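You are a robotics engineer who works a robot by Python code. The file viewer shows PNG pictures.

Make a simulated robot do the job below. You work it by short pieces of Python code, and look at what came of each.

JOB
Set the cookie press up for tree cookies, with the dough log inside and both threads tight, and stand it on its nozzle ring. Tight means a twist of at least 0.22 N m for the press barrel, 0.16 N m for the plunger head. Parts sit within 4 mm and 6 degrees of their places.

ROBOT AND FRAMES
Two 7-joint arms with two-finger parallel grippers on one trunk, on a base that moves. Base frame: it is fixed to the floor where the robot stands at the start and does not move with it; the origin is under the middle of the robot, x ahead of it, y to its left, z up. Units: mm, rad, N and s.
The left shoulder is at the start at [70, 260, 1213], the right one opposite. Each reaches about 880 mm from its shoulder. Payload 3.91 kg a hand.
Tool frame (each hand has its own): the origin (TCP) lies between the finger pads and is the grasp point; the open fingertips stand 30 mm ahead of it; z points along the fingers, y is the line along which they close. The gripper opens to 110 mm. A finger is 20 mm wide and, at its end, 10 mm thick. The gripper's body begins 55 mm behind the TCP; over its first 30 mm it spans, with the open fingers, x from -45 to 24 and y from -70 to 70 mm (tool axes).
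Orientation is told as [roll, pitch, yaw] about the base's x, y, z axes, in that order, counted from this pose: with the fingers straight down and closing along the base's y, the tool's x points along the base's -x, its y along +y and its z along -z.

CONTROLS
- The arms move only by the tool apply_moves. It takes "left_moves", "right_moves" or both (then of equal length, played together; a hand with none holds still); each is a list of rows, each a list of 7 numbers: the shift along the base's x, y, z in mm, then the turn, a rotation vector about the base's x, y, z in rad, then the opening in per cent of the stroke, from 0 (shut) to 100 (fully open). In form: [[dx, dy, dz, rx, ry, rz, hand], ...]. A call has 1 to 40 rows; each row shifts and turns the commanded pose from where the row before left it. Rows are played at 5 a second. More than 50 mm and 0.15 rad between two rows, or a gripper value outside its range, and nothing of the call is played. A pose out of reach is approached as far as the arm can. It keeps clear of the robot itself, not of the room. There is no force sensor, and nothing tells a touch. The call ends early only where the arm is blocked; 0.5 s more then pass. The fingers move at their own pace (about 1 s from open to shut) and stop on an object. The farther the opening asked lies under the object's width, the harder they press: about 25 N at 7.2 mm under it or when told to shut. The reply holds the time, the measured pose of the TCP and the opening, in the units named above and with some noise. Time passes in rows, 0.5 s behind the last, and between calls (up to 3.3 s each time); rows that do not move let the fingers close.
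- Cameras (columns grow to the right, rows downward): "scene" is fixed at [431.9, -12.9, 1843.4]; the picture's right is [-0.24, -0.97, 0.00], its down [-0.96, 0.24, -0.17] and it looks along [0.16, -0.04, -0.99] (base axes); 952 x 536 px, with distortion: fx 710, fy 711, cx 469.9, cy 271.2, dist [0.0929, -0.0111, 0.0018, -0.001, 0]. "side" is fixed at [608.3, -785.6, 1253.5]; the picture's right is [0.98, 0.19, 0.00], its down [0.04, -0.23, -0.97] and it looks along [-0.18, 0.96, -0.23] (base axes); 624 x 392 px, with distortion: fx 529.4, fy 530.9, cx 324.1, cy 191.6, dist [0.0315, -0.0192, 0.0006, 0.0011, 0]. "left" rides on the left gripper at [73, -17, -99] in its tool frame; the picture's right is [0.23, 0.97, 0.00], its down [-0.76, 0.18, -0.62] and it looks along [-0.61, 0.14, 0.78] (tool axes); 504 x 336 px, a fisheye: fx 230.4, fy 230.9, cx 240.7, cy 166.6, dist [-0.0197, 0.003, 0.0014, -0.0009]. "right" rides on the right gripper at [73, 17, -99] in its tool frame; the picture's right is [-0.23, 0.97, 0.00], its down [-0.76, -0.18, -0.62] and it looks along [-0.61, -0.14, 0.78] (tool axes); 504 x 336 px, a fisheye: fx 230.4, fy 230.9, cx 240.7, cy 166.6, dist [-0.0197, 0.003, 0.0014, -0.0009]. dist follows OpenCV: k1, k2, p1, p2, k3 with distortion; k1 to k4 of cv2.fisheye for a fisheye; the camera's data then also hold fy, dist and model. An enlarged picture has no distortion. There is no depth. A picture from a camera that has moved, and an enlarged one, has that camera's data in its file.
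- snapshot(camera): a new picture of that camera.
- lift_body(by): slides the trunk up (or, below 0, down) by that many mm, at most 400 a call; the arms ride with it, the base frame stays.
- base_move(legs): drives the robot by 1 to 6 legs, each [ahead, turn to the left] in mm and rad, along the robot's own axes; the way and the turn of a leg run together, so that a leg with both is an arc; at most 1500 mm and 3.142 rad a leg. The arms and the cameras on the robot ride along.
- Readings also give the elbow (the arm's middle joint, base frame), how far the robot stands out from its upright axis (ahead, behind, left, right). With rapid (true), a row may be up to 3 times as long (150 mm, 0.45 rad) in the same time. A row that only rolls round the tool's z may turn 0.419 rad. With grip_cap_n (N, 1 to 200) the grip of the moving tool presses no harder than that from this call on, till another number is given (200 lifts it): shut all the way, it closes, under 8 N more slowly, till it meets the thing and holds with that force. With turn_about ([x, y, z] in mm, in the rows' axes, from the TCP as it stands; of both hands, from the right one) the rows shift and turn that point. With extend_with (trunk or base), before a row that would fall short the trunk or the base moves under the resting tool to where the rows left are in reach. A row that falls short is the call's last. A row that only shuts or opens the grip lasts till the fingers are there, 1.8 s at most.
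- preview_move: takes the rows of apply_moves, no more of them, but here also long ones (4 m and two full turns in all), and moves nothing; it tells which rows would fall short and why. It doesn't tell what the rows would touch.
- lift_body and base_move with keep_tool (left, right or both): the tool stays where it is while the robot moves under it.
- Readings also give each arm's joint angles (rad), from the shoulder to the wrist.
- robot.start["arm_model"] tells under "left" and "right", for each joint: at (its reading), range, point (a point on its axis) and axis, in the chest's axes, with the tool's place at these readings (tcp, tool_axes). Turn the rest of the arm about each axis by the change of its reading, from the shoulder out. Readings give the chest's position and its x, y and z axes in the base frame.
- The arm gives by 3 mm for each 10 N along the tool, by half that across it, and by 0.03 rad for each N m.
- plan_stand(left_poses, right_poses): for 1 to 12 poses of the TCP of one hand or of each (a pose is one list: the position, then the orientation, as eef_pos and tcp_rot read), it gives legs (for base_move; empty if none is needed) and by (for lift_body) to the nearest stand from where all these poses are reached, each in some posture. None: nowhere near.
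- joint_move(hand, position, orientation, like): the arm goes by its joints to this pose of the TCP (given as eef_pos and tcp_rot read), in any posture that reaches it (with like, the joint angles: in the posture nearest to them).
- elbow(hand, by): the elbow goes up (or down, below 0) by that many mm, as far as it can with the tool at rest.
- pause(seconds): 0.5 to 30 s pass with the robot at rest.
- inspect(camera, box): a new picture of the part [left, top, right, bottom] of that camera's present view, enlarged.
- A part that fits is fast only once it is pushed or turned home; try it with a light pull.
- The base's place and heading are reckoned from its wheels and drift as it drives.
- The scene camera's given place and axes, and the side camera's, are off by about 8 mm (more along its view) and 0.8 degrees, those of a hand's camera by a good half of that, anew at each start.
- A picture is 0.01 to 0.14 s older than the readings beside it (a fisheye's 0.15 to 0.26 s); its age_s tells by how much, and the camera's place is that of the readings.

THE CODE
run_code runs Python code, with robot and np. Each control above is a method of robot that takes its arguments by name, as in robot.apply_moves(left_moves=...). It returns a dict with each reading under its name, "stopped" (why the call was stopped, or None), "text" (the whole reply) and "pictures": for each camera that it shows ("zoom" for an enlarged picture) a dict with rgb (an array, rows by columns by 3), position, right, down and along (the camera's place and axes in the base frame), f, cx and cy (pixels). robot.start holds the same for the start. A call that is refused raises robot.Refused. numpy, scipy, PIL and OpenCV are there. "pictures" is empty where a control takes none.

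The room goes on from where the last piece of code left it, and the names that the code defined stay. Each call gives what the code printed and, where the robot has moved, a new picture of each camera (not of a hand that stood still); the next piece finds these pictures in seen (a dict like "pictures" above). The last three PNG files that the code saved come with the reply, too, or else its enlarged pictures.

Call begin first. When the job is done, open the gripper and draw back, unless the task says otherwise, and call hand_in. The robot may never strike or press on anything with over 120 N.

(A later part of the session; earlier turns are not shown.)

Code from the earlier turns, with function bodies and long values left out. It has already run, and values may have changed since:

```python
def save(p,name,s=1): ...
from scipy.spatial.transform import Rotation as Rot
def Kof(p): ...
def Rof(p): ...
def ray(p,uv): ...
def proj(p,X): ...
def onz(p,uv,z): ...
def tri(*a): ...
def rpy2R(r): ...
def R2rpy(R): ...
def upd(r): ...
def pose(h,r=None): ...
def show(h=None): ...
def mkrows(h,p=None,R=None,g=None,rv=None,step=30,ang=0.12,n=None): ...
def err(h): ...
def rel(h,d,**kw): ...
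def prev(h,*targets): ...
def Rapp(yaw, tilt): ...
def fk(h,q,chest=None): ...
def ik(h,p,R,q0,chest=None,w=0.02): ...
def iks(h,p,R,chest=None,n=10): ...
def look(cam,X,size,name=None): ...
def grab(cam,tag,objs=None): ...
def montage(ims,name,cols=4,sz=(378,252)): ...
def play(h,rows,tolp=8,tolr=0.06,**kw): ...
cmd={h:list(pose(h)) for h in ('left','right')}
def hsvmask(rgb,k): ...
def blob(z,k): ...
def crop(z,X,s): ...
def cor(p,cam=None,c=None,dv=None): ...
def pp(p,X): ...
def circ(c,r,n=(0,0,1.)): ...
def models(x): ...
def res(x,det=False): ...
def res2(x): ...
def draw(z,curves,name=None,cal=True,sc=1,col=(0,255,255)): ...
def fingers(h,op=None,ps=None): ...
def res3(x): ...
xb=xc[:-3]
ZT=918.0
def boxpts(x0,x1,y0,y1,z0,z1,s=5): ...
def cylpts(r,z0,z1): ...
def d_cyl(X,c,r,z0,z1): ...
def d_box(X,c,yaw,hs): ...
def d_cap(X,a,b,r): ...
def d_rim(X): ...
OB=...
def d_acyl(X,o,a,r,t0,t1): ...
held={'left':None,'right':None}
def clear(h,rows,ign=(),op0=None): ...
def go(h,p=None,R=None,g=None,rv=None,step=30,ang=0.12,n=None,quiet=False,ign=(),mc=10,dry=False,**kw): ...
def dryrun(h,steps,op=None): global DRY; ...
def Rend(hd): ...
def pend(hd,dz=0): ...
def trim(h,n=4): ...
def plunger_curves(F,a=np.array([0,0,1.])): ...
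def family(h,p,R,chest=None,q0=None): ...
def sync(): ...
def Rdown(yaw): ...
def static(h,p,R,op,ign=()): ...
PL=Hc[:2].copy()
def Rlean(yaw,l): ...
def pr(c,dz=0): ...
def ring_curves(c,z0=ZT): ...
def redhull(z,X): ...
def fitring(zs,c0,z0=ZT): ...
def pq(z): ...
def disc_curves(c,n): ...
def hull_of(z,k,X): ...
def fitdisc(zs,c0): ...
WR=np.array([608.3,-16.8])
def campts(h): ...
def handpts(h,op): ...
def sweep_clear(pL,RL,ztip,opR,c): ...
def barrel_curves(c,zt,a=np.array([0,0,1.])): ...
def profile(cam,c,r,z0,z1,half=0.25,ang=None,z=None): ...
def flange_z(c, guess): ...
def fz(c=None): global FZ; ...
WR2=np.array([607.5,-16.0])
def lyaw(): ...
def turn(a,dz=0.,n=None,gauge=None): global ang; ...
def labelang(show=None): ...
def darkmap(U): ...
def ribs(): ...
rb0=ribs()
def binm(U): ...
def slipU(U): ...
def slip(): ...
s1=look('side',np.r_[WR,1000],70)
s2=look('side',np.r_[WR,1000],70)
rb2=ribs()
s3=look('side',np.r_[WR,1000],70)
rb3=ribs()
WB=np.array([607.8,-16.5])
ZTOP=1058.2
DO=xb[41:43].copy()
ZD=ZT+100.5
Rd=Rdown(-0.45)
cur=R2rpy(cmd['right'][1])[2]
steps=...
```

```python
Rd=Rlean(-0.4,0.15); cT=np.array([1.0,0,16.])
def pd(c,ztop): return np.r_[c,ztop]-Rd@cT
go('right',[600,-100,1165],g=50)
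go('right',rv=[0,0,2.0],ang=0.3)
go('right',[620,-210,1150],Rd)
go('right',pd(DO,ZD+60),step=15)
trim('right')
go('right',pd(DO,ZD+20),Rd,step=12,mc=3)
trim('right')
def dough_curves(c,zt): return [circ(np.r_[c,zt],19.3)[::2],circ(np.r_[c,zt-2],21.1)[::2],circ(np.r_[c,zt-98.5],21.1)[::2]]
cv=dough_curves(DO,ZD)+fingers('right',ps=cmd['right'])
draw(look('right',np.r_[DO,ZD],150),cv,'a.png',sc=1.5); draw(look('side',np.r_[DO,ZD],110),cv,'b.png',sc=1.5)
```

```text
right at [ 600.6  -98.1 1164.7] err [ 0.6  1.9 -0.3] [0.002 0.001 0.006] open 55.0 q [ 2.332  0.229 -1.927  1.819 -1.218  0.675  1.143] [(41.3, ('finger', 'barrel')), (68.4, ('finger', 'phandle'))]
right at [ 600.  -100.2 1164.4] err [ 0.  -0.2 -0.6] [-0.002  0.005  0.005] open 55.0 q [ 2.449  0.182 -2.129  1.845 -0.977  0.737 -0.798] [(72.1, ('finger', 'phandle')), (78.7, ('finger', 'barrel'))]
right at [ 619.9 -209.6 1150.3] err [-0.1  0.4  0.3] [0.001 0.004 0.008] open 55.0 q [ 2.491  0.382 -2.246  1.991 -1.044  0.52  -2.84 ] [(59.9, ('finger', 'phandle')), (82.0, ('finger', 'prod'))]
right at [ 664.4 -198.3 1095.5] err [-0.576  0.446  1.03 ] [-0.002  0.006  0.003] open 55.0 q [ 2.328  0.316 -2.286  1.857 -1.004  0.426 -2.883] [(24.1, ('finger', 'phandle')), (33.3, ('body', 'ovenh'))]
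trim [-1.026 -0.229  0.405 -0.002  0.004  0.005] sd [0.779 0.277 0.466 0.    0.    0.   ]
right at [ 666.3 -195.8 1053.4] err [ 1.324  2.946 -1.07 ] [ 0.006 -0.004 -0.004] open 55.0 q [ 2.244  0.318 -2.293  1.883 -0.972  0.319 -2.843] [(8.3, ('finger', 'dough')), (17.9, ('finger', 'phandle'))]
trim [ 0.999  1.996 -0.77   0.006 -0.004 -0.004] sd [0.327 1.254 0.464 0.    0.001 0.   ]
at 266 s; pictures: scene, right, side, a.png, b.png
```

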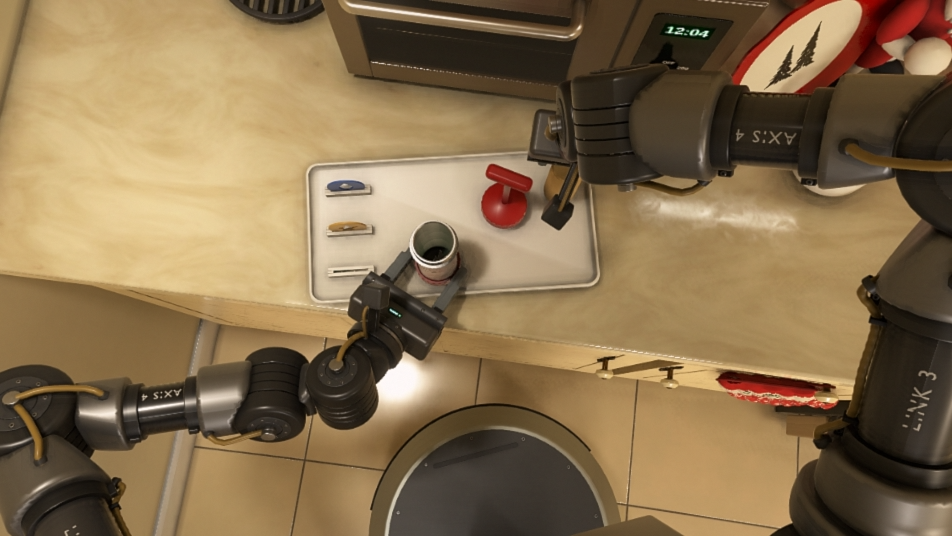

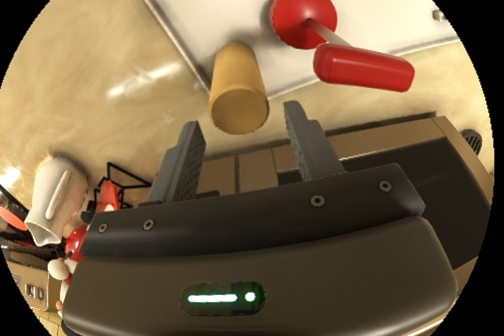

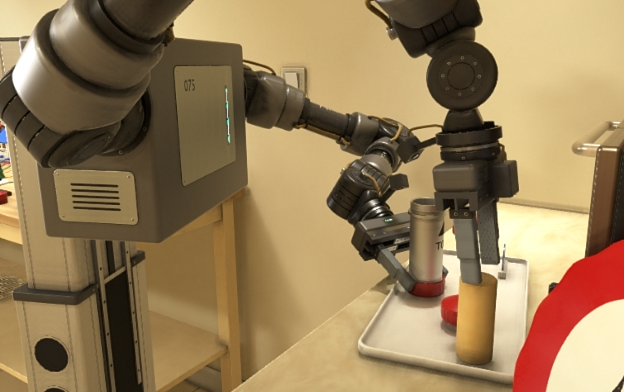

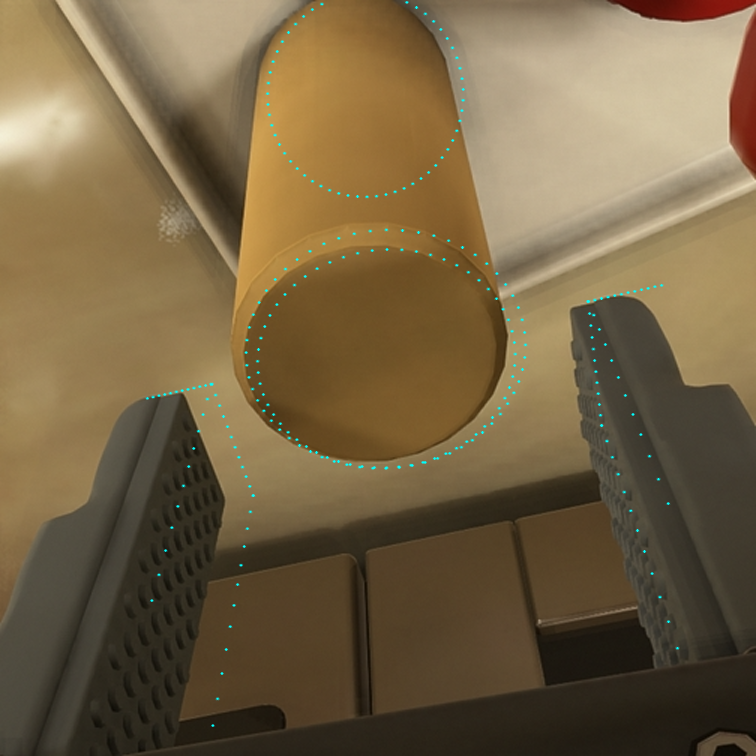

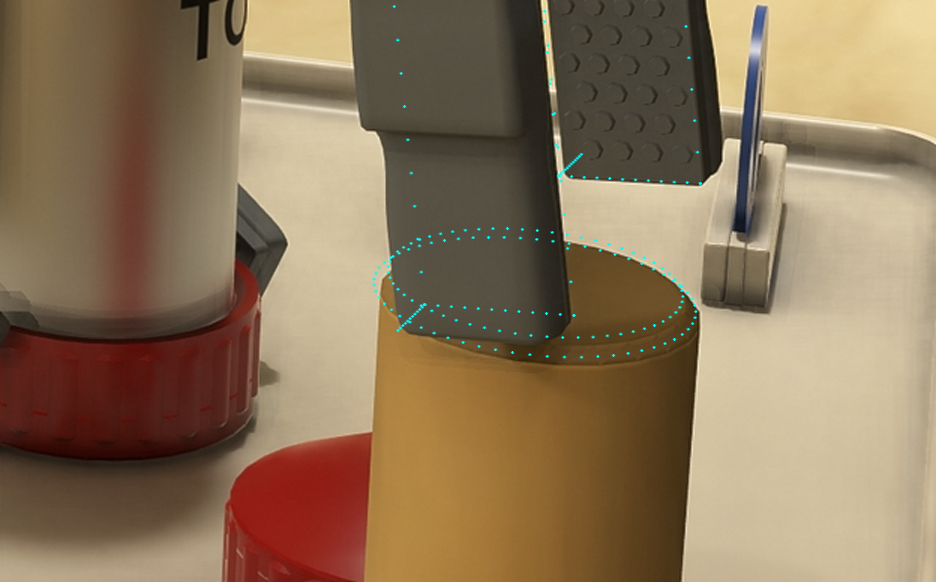

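```python
go('right',pd(DO+[0.3,0.8],ZD-0.5),Rd,step=6,mc=3,ign=('dough',))
go('right',g=0,ign=('dough',),grip_cap_n=10); go('right',g=0,ign=('dough',))
OB.pop('dough'); p,R=cmd['right']; held['right']=(cylpts(21,0,100)+np.r_[DO,ZT]-p)@R
go('right',pd(DO,ZD+25),step=7,mc=-2)
draw(look('side',np.r_[DO,ZD-10],190),dough_curves(DO,ZD+25),'a.png')
go('right',pd([620,-225],ZD+90),step=15,mc=5)
go('right',pd([590,-200],ZD+175),step=20)
go('right',pd(WB+[-10,-30],ZD+175),step=20)
go('right',pd(WB,ZTOP+100.5+12),step=10,mc=5)
trim('right')
go('right',pd(WB,ZTOP+100.5+6),Rd,step=5,mc=3)
cv=dough_curves(WB,ZTOP+106.5)+barrel_curves(WB,ZTOP)[:2]
draw(look('right',np.r_[WB,ZTOP],110),cv,'b.png',sc=1.5); draw(look('side',np.r_[WB,ZTOP+5],70),cv,'c.png',sc=1.5)
```

```text
right at [ 666.3 -199.1 1034.5] err [ 1.024 -1.154  0.53 ] [-0.006 -0.004 -0.005] open 55.0 q [ 2.21   0.318 -2.304  1.894 -0.965  0.276 -2.838] [(14.7, ('finger', 'phandle')), (20.8, ('body', 'phandle'))]
right at [ 666.8 -198.7 1034.6] err [ 1.524 -0.754  0.63 ] [-0.002 -0.002  0.001] open 41.0 q [ 2.21   0.319 -2.304  1.892 -0.965  0.278 -2.845] [(14.7, ('finger', 'phandle')), (20.8, ('body', 'phandle'))]
right at [ 666.8 -198.8 1034.6] err [ 1.524 -0.854  0.63 ] [-0.002 -0.002  0.001] open 41.0 q [ 2.21   0.318 -2.304  1.892 -0.965  0.278 -2.845] [(16.3, ('finger', 'phandle')), (20.8, ('body', 'phandle'))]
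right at [ 663.7 -199.8 1060.1] err [-1.276 -1.054  0.63 ] [-0.002 -0.002  0.001] open 41.0 q [ 2.267  0.318 -2.307  1.887 -0.969  0.337 -2.854] [(6.4, ('held', 'tray')), (10.4, ('held', 'counter'))]
right at [ 619.8 -226.5 1125.3] err [ 1.092 -2.046  0.83 ] [-0.003 -0.002  0.004] open 41.0 q [ 2.447  0.422 -2.265  2.033 -1.04   0.44  -2.84 ] [(18.6, ('finger', 'phandle')), (23.7, ('held', 'rim'))]
right at [ 590.1 -202.  1211.7] err [ 1.392 -2.546  2.23 ] [-0.003 -0.003  0.004] open 41.0 q [ 2.62   0.382 -2.185  2.002 -1.101  0.661 -2.824] [(55.6, ('held', 'phandle')), (61.8, ('finger', 'phandle'))]
right at [ 595.9  -46.7 1211.6] err [-0.608 -0.746  2.13 ] [-0.004 -0.003  0.004] open 41.0 q [ 2.538  0.04  -2.035  1.763 -1.066  0.74  -2.628] [(35.3, ('held', 'barrel')), (36.2, ('held', 'phandle'))]
right at [ 605.9  -18.5 1190.1] err [-0.608 -2.546  3.43 ] [-0.003 -0.003  0.004] open 41.0 q [ 2.482 -0.035 -2.035  1.698 -1.052  0.714 -2.606] [(12.5, ('held', 'barrel')), (43.7, ('held', 'other'))]
trim [ 0.567 -1.471  0.98  -0.003 -0.003  0.002] sd [0.286 0.083 0.296 0.    0.    0.   ]
right at [ 607.2  -15.5 1180.7] err [0.692 0.454 0.03 ] [-0.005 -0.002  0.001] open 41.0 q [ 2.468 -0.042 -2.037  1.698 -1.049  0.7   -2.599] [(6.5, ('held', 'barrel')), (43.0, ('held', 'other'))]
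at 280 s; pictures: scene, right, side, a.png, b.png, c.png
```

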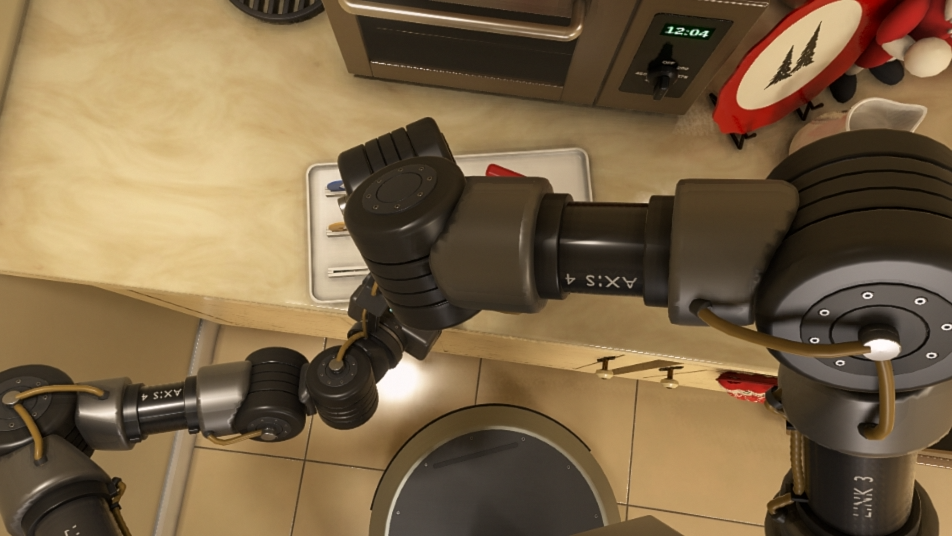

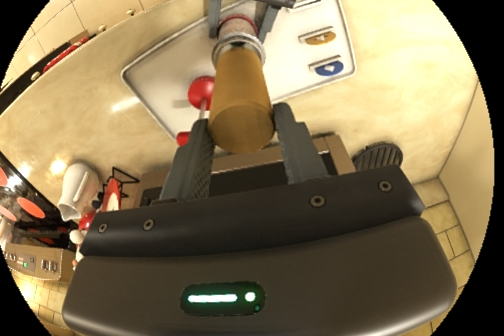

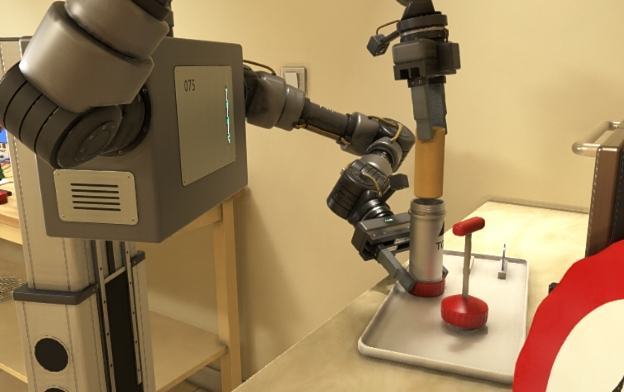

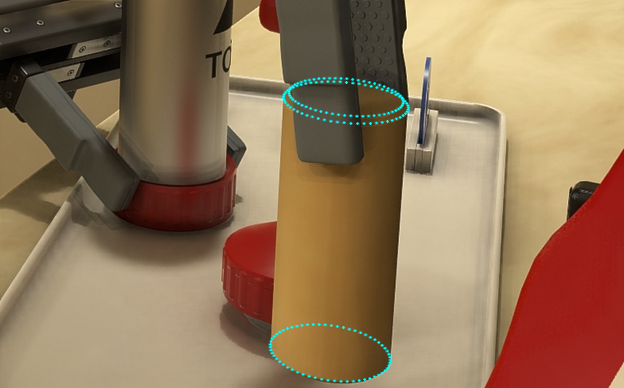

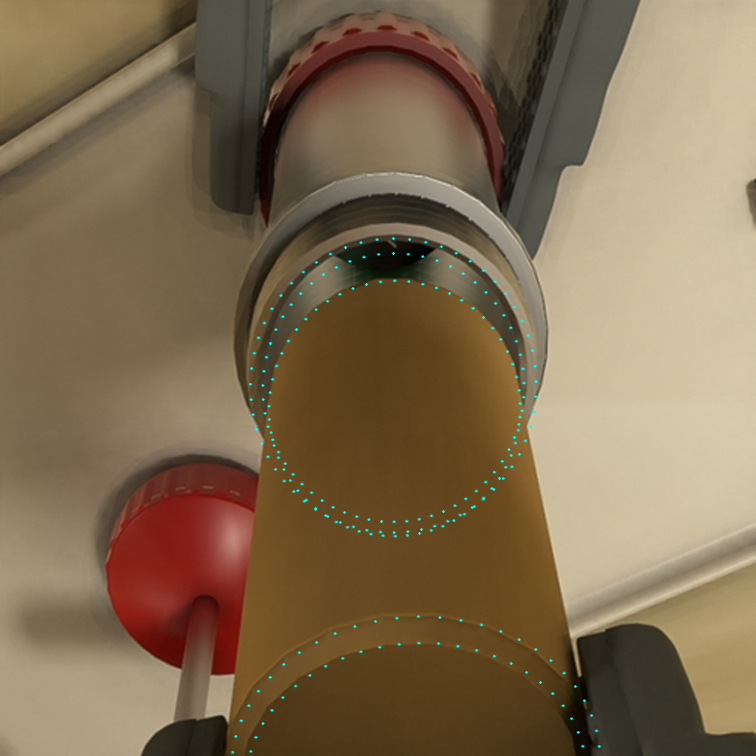

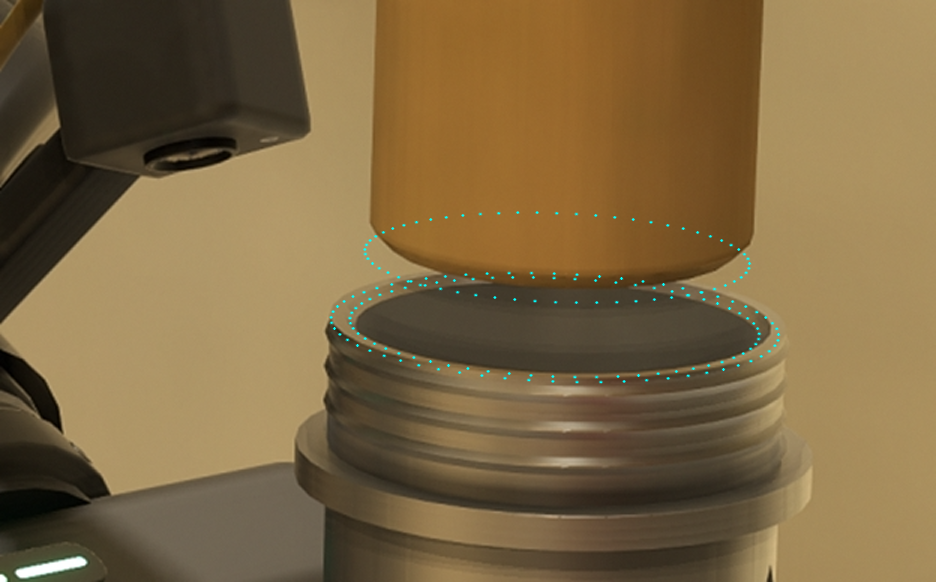

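```python
c=WB+[-0.4,-0.6]
for zb in(2,-2,-6,-14,-30,-50,-70,-83):
    go('right',pd(c,ZTOP+100.5+zb),step=5,mc=0.5,ign=('held','oheld'))
    if err('right')[0][2]>3: print('resist'); break
draw(look('right',np.r_[WB,ZTOP],150),[],'b.png'); draw(look('side',np.r_[WB,ZTOP+5],80),[],'c.png',sc=1.2)
```

```text
right at [ 608.9  -16.3 1177.8] err [2.792 0.254 1.13 ] [-0.     0.007  0.002] open 41.0 q [ 2.459 -0.038 -2.039  1.7   -1.045  0.696 -2.597] [(82.1, ('finger', 'other')), (87.3, ('finger', 'barrel'))]
right at [ 608.5  -16.3 1174.5] err [2.392 0.254 1.83 ] [-0.001  0.006  0.004] open 41.0 q [ 2.45  -0.038 -2.04   1.707 -1.042  0.684 -2.592] [(79.5, ('finger', 'other')), (83.3, ('finger', 'barrel'))]
right at [ 608.   -16.5 1169.4] err [1.892 0.054 0.73 ] [-0.001  0.006  0.004] open 41.0 q [ 2.443 -0.038 -2.039  1.714 -1.038  0.675 -2.583] [(76.9, ('finger', 'other')), (79.3, ('finger', 'barrel'))]
right at [ 606.7  -15.3 1163. ] err [0.592 1.254 2.33 ] [-0.001  0.005  0.002] open 41.0 q [ 2.431 -0.038 -2.037  1.726 -1.035  0.654 -2.571] [(71.3, ('finger', 'barrel')), (72.2, ('finger', 'other'))]
right at [ 606.8  -15.2 1144.8] err [0.692 1.354 0.13 ] [0.    0.005 0.004] open 41.0 q [ 2.4   -0.042 -2.04   1.747 -1.023  0.614 -2.55 ] [(55.3, ('finger', 'barrel')), (64.7, ('finger', 'other'))]
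right at [ 605.9  -18.  1125.7] err [-0.208 -1.446  1.03 ] [0.    0.005 0.004] open 41.0 q [ 2.365 -0.04  -2.046  1.778 -1.012  0.562 -2.522] [(35.3, ('finger', 'barrel')), (56.3, ('finger', 'other'))]
right at [ 607.8  -14.9 1105.1] err [1.692 1.654 0.43 ] [0.    0.005 0.004] open 41.0 q [ 2.337 -0.051 -2.07   1.796 -0.979  0.52  -2.496] [(15.3, ('finger', 'barrel')), (48.7, ('finger', 'other'))]
right at [ 606.7  -16.8 1092.4] err [ 0.592 -0.246  0.73 ] [0.    0.005 0.004] open 41.0 q [ 2.313 -0.054 -2.077  1.806 -0.974  0.49  -2.487] [(2.3, ('finger', 'barrel')), (46.4, ('finger', 'other'))]
at 287 s; pictures: scene, right, side, b.png, c.png
```

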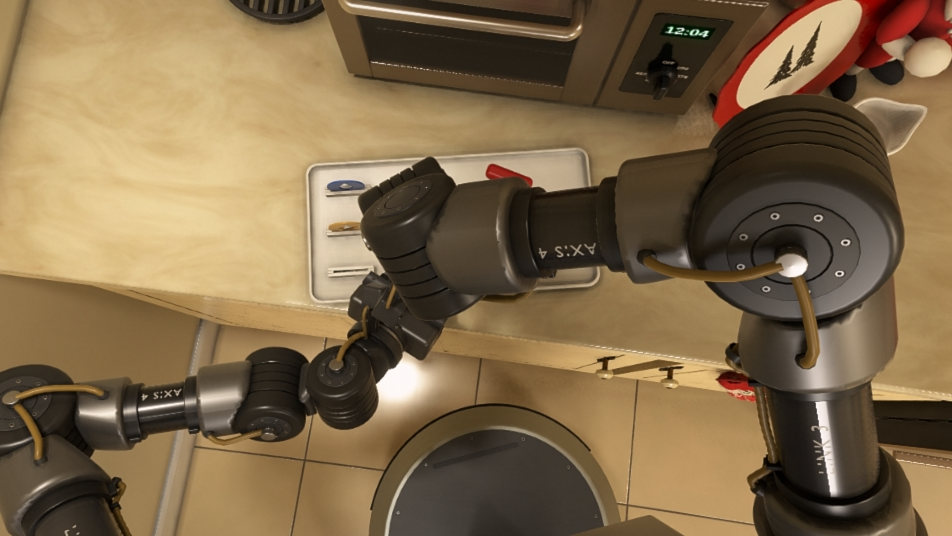

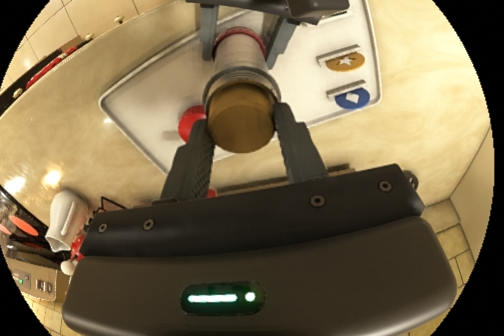

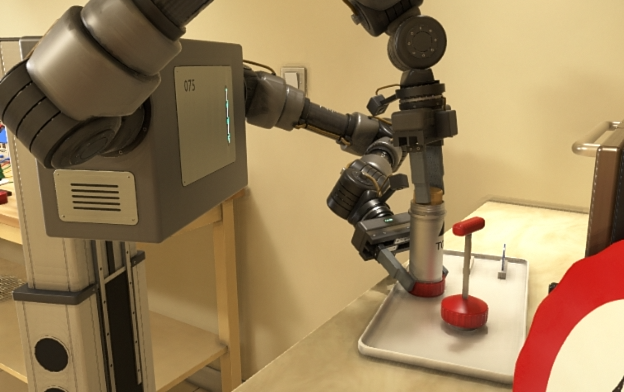

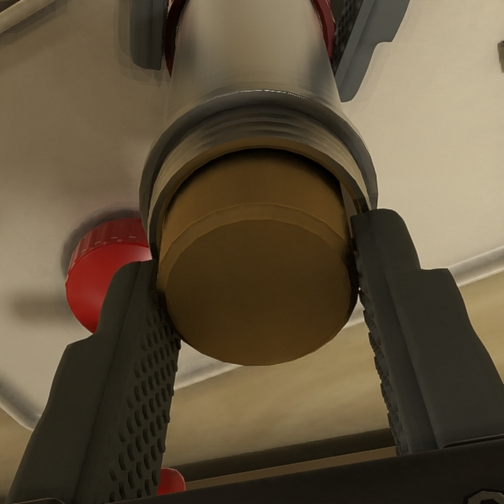

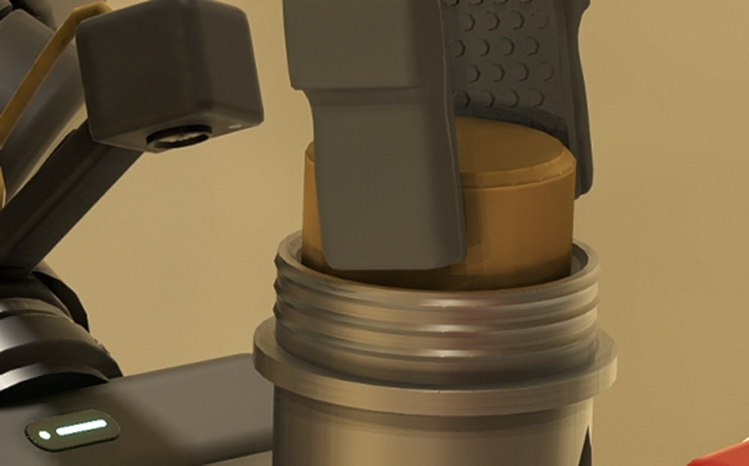

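```python
rel('right',[0,0,-2],mc=-1,ign=('held','oheld'))
held['right']=None
go('right',g=47,mc=-1,n=2); upd(robot.pause(seconds=0.8))
rel('right',[0,0,30],step=10,mc=-1)
go('right',[620,-100,1160],Rdown(-0.6),g=30)
go('right',[620,-240,1160])
zs=look('scene',np.r_[WB,ZTOP-20],100); zd=look('side',np.r_[PL,ZT+75],230,'b.png')
draw(zs,barrel_curves(WB,ZTOP)[:2]+dough_curves(WB,ZT+110.5)[:1],'a.png')
S3=look('scene',np.r_[PL,ZT+70],130,'c.png')
```

```text
right at [ 606.9  -16.3 1091.6] err [0.792 0.254 1.93 ] [-0.001  0.004  0.004] open 41.0 q [ 2.313 -0.056 -2.077  1.808 -0.974  0.487 -2.484] [(0.3, ('finger', 'barrel')), (45.6, ('finger', 'other'))]
right at [ 606.5  -17.1 1089.8] err [ 0.392 -0.546  0.13 ] [-0.001  0.004  0.004] open 52.3 q [ 2.313 -0.054 -2.077  1.812 -0.974  0.485 -2.482] [(0.3, ('finger', 'barrel')), (44.6, ('finger', 'other'))]
right at [ 604.4  -17.2 1120. ] err [-1.708 -0.646  0.33 ] [-0.001  0.004  0.004] open 52.3 q [ 2.363 -0.044 -2.058  1.787 -0.995  0.555 -2.512] [(10.3, ('finger', 'barrel')), (46.3, ('finger', 'other'))]
right at [ 620.6 -100.6 1157.6] err [ 0.6 -0.6 -2.4] [ 0.003  0.005 -0.001] open 33.2 q [ 2.393  0.178 -2.11   1.766 -1.047  0.726 -2.55 ] [(35.5, ('finger', 'barrel')), (62.3, ('finger', 'other'))]
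right at [ 622.9 -239.6 1159.7] err [ 2.9  0.4 -0.3] [ 0.004  0.003 -0.002] open 33.2 q [ 2.482  0.443 -2.292  1.874 -1.086  0.695 -2.808] [(66.0, ('finger', 'phandle')), (77.8, ('body', 'ovenh'))]
at 293 s; pictures: scene, right, side, b.png, a.png, c.png
```

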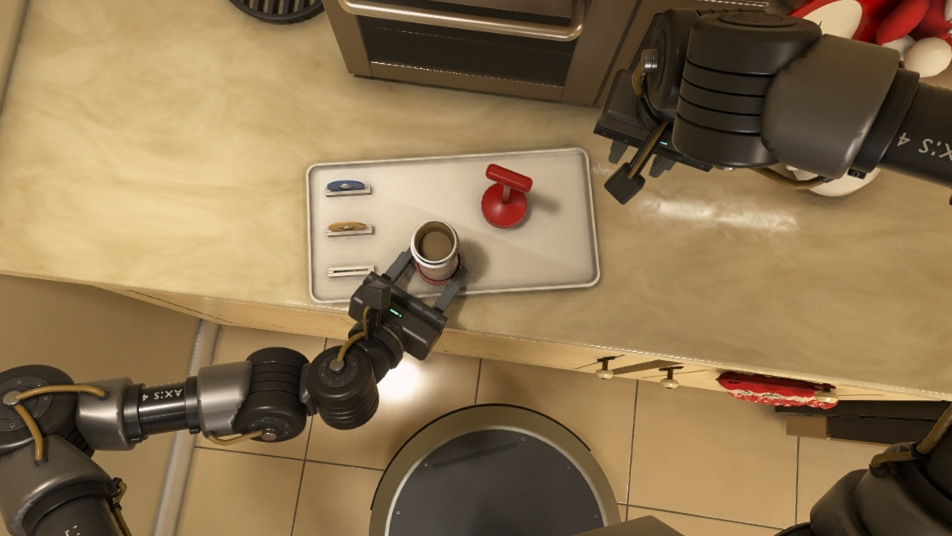

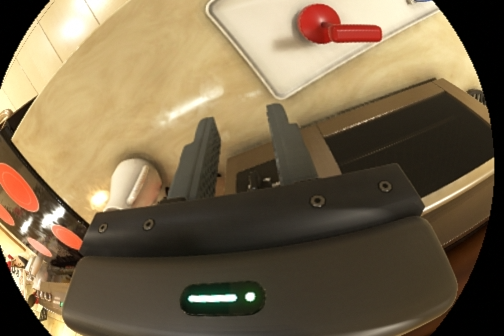

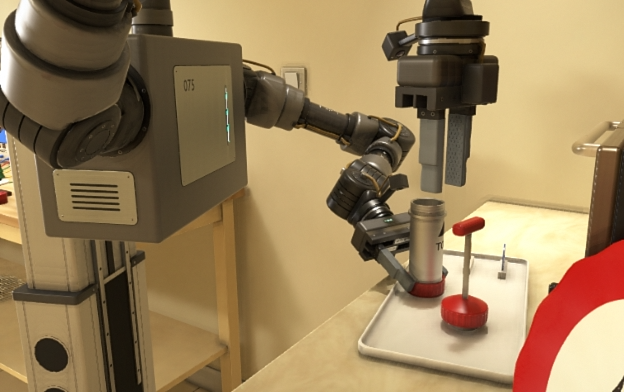

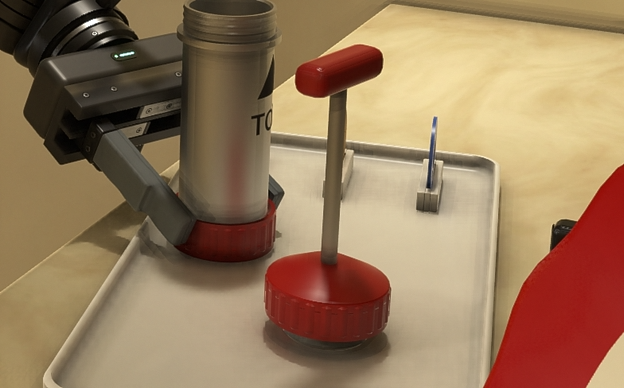

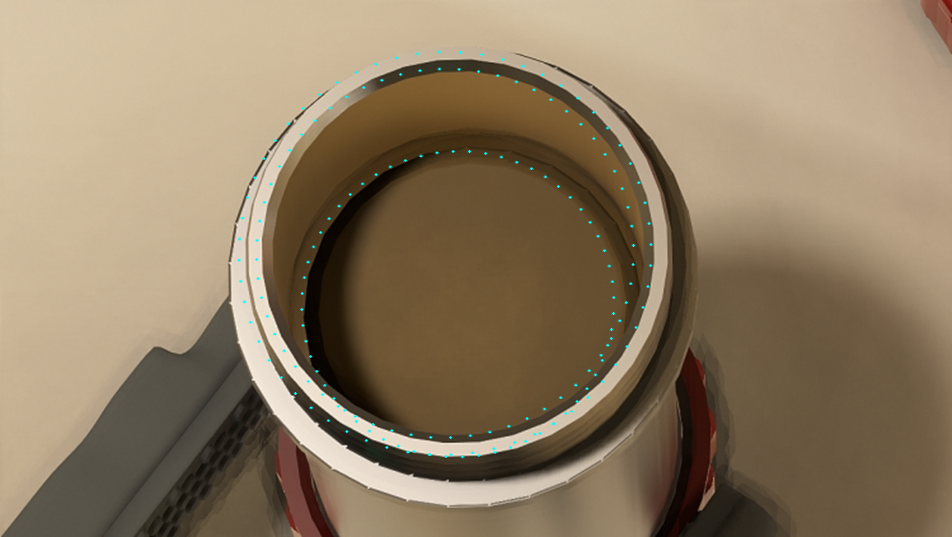

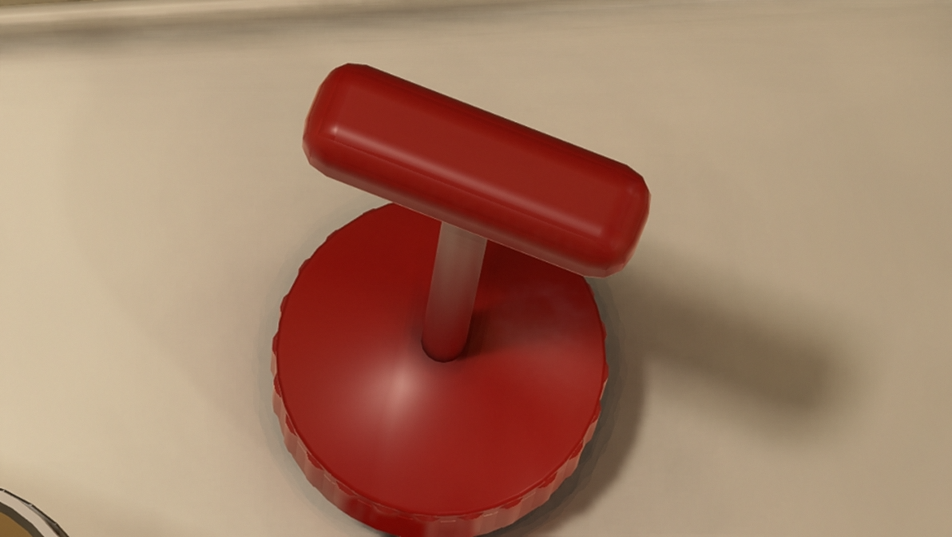

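```python
WB=np.array([607.6,-17.7])
Hc,e=tri((cor(S3),(477,170)),(cor(zd),(339,71))); print(Hc,e)
a=onz(cor(S3),(307,100),Hc[2]); b=onz(cor(S3),(646,238),Hc[2]); HY=np.arctan2(-(a-b)[0],(a-b)[1]); print(HY,np.linalg.norm(a-b))
PL=Hc[:2].copy(); ZH=1054.0
Rk=Rdown(HY-np.pi/2)
go('right',[630,-150,1160],Rk,g=30,ang=0.25)
go('right',np.r_[PL,1125],step=15)
trim('right')
go('right',np.r_[PL,ZH+43],Rk,step=10,mc=3)
trim('right')
def handle_curves(c,yaw):
    Rz=Rot.from_euler('z',yaw).as_matrix(); t=np.linspace(-1,1,15)[:,None]; o=np.ones_like(t)
    return [c+np.c_[sx*9*o,t*29,0*o]@Rz.T for sx in(-1,1)]+[c+np.c_[t*9,sy*29*o,0*o]@Rz.T for sy in(-1,1)]
cv=handle_curves(np.r_[PL,ZH],HY)+fingers('right',ps=cmd['right'])+plunger_curves(np.r_[PL,ZT])[2:]
draw(look('right',np.r_[PL,ZH],150),cv,'a.png',sc=1.5); draw(look('side',np.r_[PL,ZH+5],80),cv,'b.png',sc=1.5)
```

```text
[ 659.813 -120.175 1053.818] [np.float64(0.0), np.float64(0.0)]
-0.6497697067705024 58.156959227974646
Traceback (most recent call last):
  File "code70", line 7, in <module>
    go('right',[630,-150,1160],Rk,g=30,ang=0.25)
    ~~^^^^^^^^^^^^^^^^^^^^^^^^^^^^^^^^^^^^^^^^^^
  File "code18", line 67, in go
    r=play(h,rows,**kw)
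  File "code11", line 5, in play
    r=upd(robot.apply_moves(**{h+'_moves':rr},**kw))
          ~~~~~~~~~~~~~~~~~^^^^^^^^^^^^^^^^^^^^^^^^
Refused: row 1 steps farther than a row can; nothing moved
at 293 s; pictures: scene, side
```

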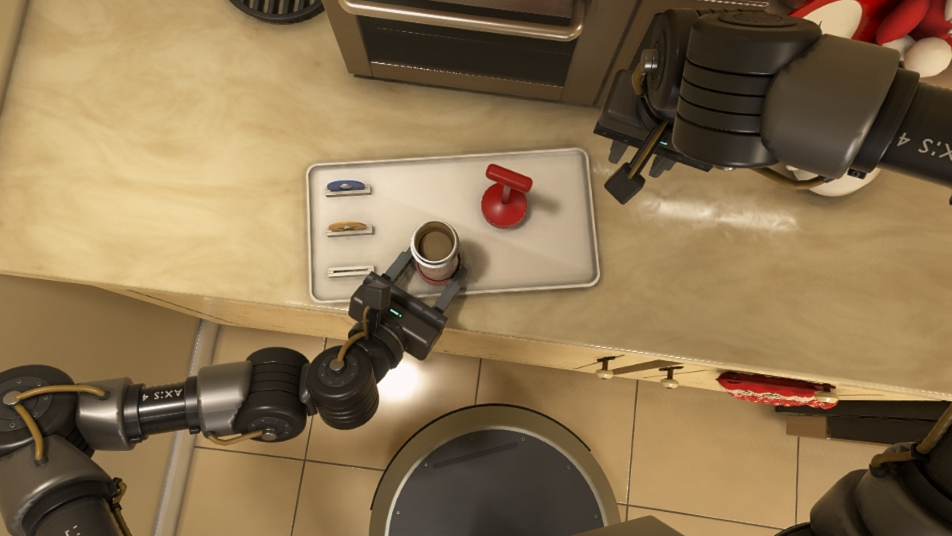

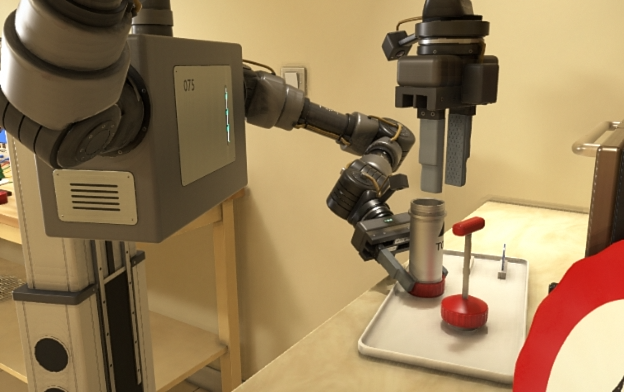

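```python
go('right',[630,-150,1160],Rk,g=30)
go('right',np.r_[PL,1125],step=15)
trim('right')
go('right',np.r_[PL,ZH+43],Rk,step=10,mc=3)
trim('right')
def handle_curves(c,yaw):
    Rz=Rot.from_euler('z',yaw).as_matrix(); t=np.linspace(-1,1,15)[:,None]; o=np.ones_like(t)
    return [c+np.c_[sx*9*o,t*29,0*o]@Rz.T for sx in(-1,1)]+[c+np.c_[t*9,sy*29*o,0*o]@Rz.T for sy in(-1,1)]
cv=handle_curves(np.r_[PL,ZH],HY)+fingers('right',ps=cmd['right'])+plunger_curves(np.r_[PL,ZT])[2:]
draw(look('right',np.r_[PL,ZH],150),cv,'a.png',sc=1.5); draw(look('side',np.r_[PL,ZH+5],80),cv,'b.png',sc=1.5)
```

```text
right at [ 632.1 -150.2 1161.3] err [ 2.1 -0.2  1.3] [ 0.002  0.003 -0.002] open 33.2 q [ 2.321  0.307 -2.014  1.759 -1.251  0.665 -1.093] [(63.0, ('body', 'ovenh')), (66.0, ('finger', 'phandle'))]
right at [ 661.5 -120.2 1126.8] err [ 1.687 -0.025  1.8  ] [0.003 0.002 0.002] open 33.2 q [ 2.236  0.206 -2.058  1.639 -1.194  0.627 -1.105] [(31.9, ('finger', 'phandle')), (35.1, ('body', 'ovenh'))]
trim [-0.313  0.075 -0.8    0.003  0.002  0.002] sd [0.235 0.235 0.354 0.    0.    0.   ]
right at [ 660.3 -121.4 1098.2] err [ 0.487 -1.225  1.2  ] [0.001 0.003 0.002] open 33.2 q [ 2.185  0.216 -2.059  1.669 -1.171  0.565 -1.075] [(8.1, ('finger', 'phandle')), (22.2, ('finger', 'prod'))]
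trim [ 0.412 -0.95   0.9    0.002  0.001  0.002] sd [0.164 0.179 0.324 0.001 0.001 0.   ]
at 303 s; pictures: scene, right, side, a.png, b.png
```

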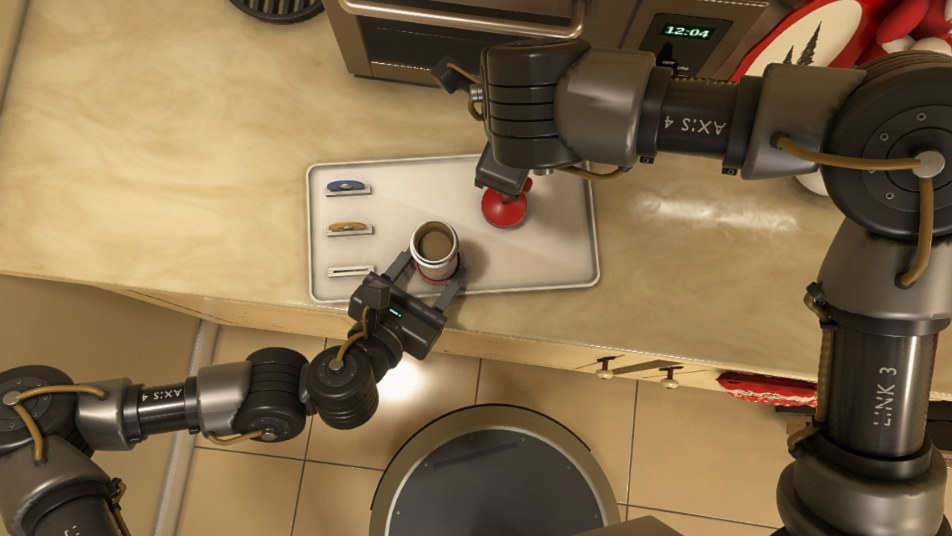

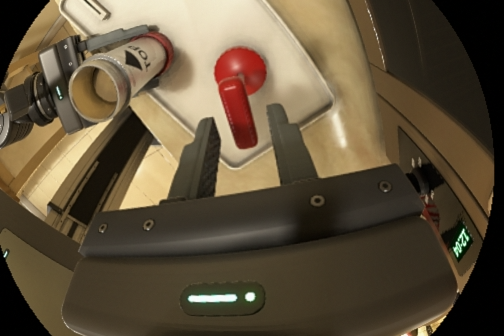

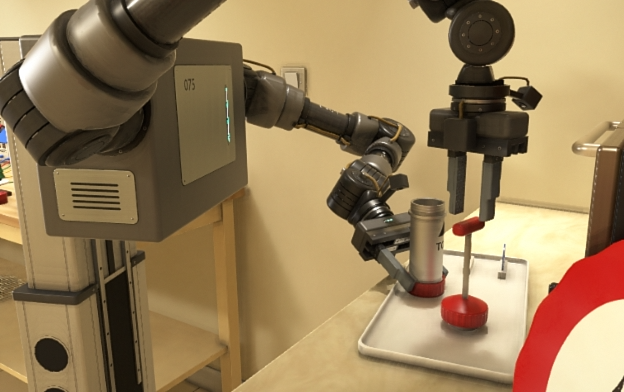

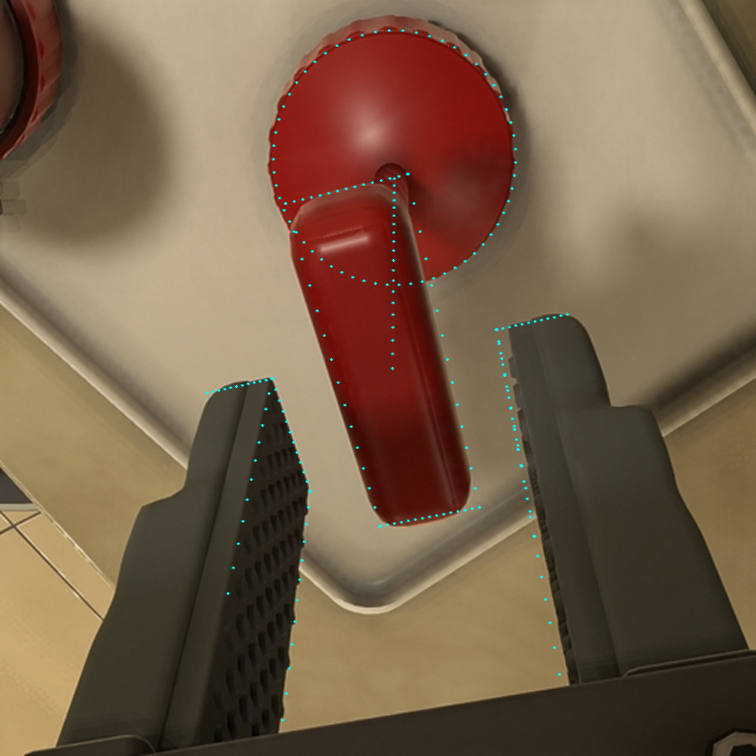

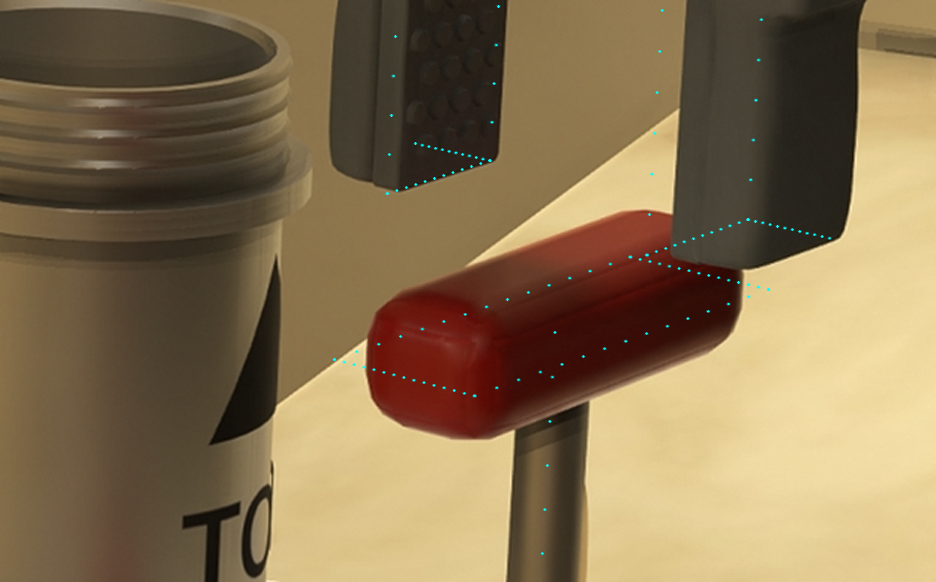

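```python
pK=np.r_[PL+[-0.8,0.2],ZH+17]
go('right',pK,Rk,step=7,mc=3,ign=('phandle',))
go('right',g=0,ign=('phandle','prod'),grip_cap_n=25); go('right',g=0,ign=('phandle','prod'))
for k in('pcap','prod','phandle'): OB.pop(k)
held['right']=np.r_[cylpts(30,153-36,153-9),cylpts(21.5,153-8,153),boxpts(-29,29,-9,9,9,25)]
rel('right',[0,0,20],step=6,mc=-2)
go('right',[640,-125,ZH+17+160],step=20,mc=5)
go('right',rv=[0,0,1.85])
go('right',np.r_[WB,ZH+17+160],step=15,mc=8)
trim('right')
Rk2=Rdown(HY-np.pi/2+1.85)
def pk(zface): return np.r_[WB,zface+153]
go('right',pk(ZTOP+8),Rk2,step=5,mc=3)
cv=plunger_curves(np.r_[WB,ZTOP+8])+barrel_curves(WB,ZTOP)[:3]
draw(look('right',np.r_[WB,ZTOP],110),cv,'a.png',sc=1.5); draw(look('side',np.r_[WB,ZTOP+12],70),cv,'b.png',sc=1.5); draw(look('side',np.r_[WB,ZTOP+60],220),cv,'c.png',sc=1.5)
```

```text
right at [ 658.6 -118.4 1070.3] err [-0.413  1.575 -0.7  ] [-0.003 -0.006 -0.006] open 33.2 q [ 2.136  0.218 -2.058  1.705 -1.148  0.494 -1.028] [(10.7, ('finger', 'prod')), (30.6, ('body', 'ovenh'))]
right at [ 659.5 -119.2 1069.3] err [ 0.487  0.775 -1.7  ] [-0.003 -0.006 -0.006] open 17.1 q [ 2.136  0.22  -2.058  1.707 -1.148  0.492 -1.03 ] [(31.7, ('body', 'ovenh')), (49.7, ('cam', 'ovenh'))]
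right at [ 659.5 -119.2 1069.3] err [ 0.487  0.775 -1.7  ] [-0.003 -0.006 -0.006] open 17.1 q [ 2.136  0.22  -2.058  1.707 -1.148  0.492 -1.03 ] [(31.7, ('body', 'ovenh')), (49.7, ('cam', 'ovenh'))]
right at [ 660.8 -118.8 1091.3] err [1.787 1.175 0.3  ] [-0.002 -0.005 -0.006] open 17.1 q [ 2.171  0.216 -2.047  1.686 -1.171  0.538 -1.049] [(5.0, ('held', 'tray')), (9.0, ('held', 'counter'))]
right at [ 640.2 -124.5 1231.5] err [0.2 0.5 0.5] [-0.003 -0.006 -0.006] open 17.1 q [ 2.466  0.169 -2.105  1.564 -1.253  0.874 -1.194] [(28.7, ('held', 'tray')), (32.7, ('held', 'counter'))]
right at [ 641.  -123.5 1229.9] err [ 1.   1.5 -1.1] [-0.001  0.004 -0.006] open 17.1 q [ 2.592  0.099 -2.363  1.616 -0.885  0.988 -2.887] [(62.7, ('held', 'barrel')), (100.3, ('held', 'ovenh'))]
right at [ 607.9  -15.8 1230.3] err [ 0.3  1.9 -0.7] [ 0.001  0.005 -0.002] open 17.1 q [ 2.569 -0.058 -2.182  1.557 -0.885  1.009 -2.681] [(19.8, ('held', 'barrel')), (42.9, ('held', 'other'))]
trim [-0.15   1.675 -1.1   -0.001  0.004 -0.002] sd [0.403 0.597 0.394 0.001 0.    0.   ]
right at [ 609.3  -17.9 1219.4] err [ 1.7 -0.2  0.2] [ 0.007 -0.006 -0.003] open 17.1 q [ 2.552 -0.04  -2.171  1.592 -0.876  0.96  -2.66 ] [(8.0, ('held', 'barrel')), (37.5, ('held', 'other'))]
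at 317 s; pictures: scene, right, side, a.png, b.png, c.png
```

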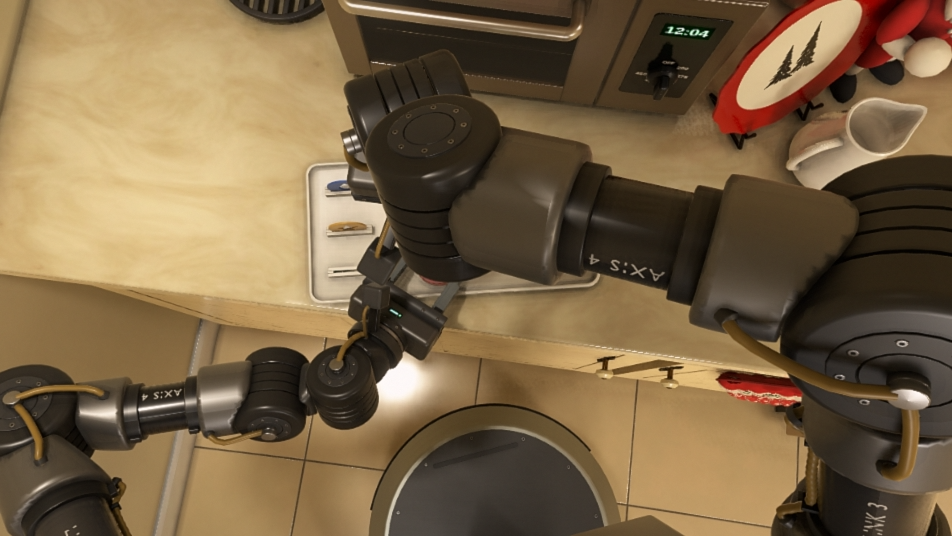

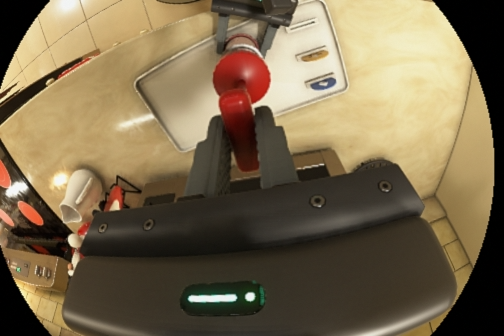

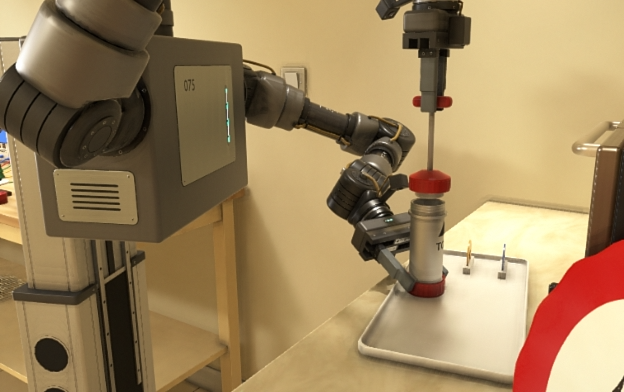

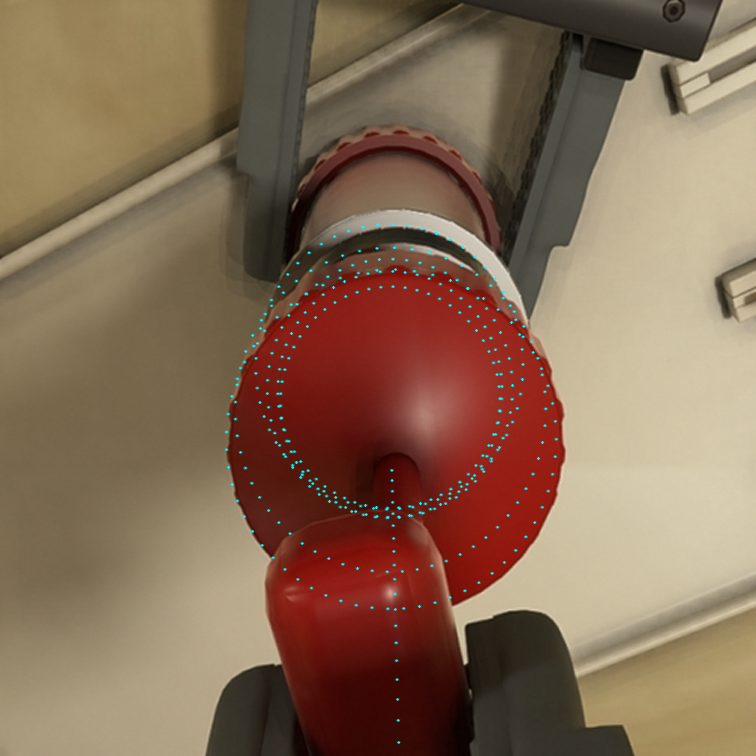

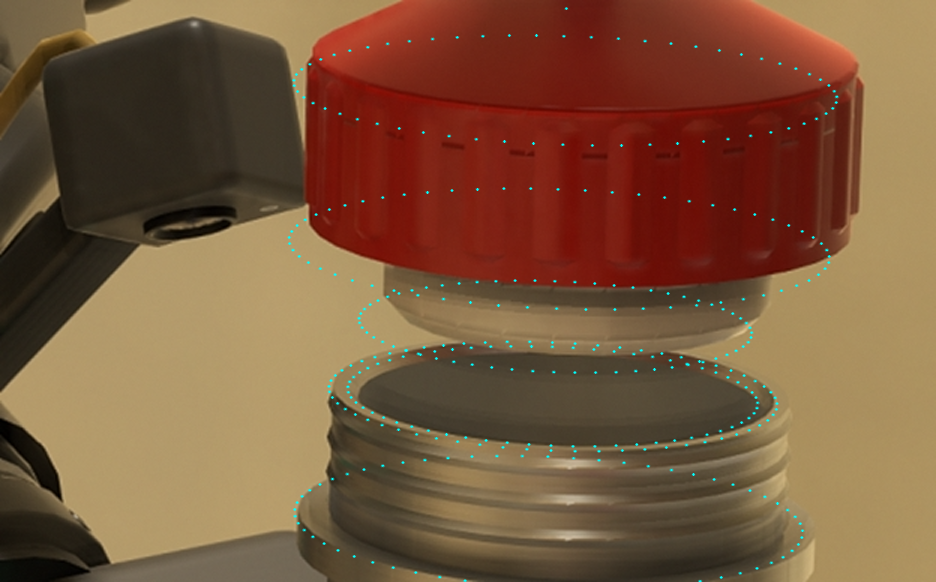

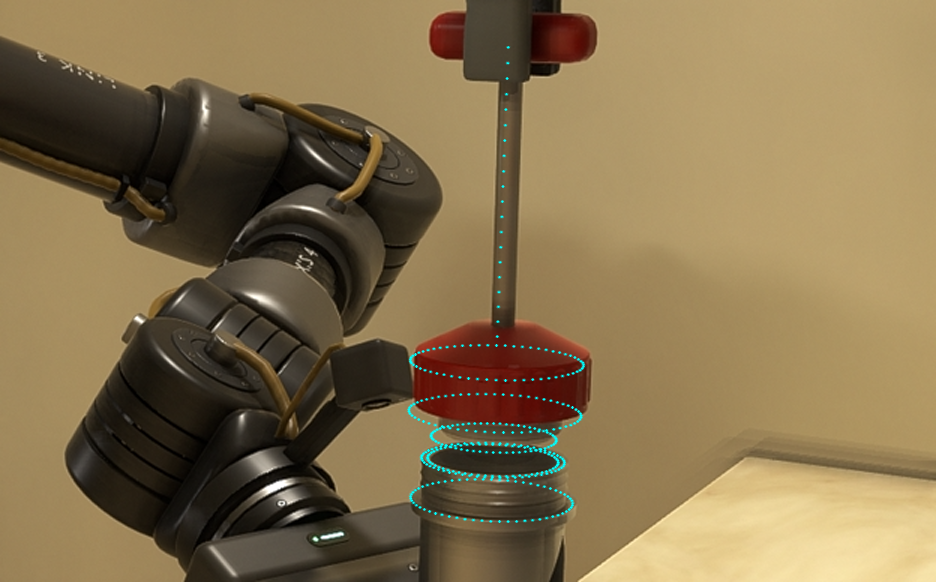

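```python
trim('right')
go('right',pk(ZTOP+0.5)+[0,0.3,0],Rk2,step=3,mc=-1)
cv=plunger_curves(np.r_[WB+[0.7,0],ZTOP+3])+barrel_curves(WB+[0.7,0],ZTOP)[:3]
draw(look('right',np.r_[WB,ZTOP],110),cv,'a.png',sc=1.5); draw(look('side',np.r_[WB,ZTOP+12],70),cv,'b.png',sc=1.5); draw(look('side',np.r_[WB,ZTOP+60],220),cv,'c.png',sc=1.5)
```

```text
trim [-0.5   -0.1    1.6    0.007 -0.006 -0.003] sd [0.332 0.255 0.292 0.    0.    0.   ]
right at [ 608.9  -17.3 1210.9] err [ 1.3  0.1 -0.8] [-0.002 -0.005 -0.002] open 17.1 q [ 2.538 -0.047 -2.173  1.6   -0.874  0.942 -2.653] [(0.5, ('held', 'barrel')), (34.8, ('held', 'other'))]
at 320 s; pictures: scene, right, side, a.png, b.png, c.png
```

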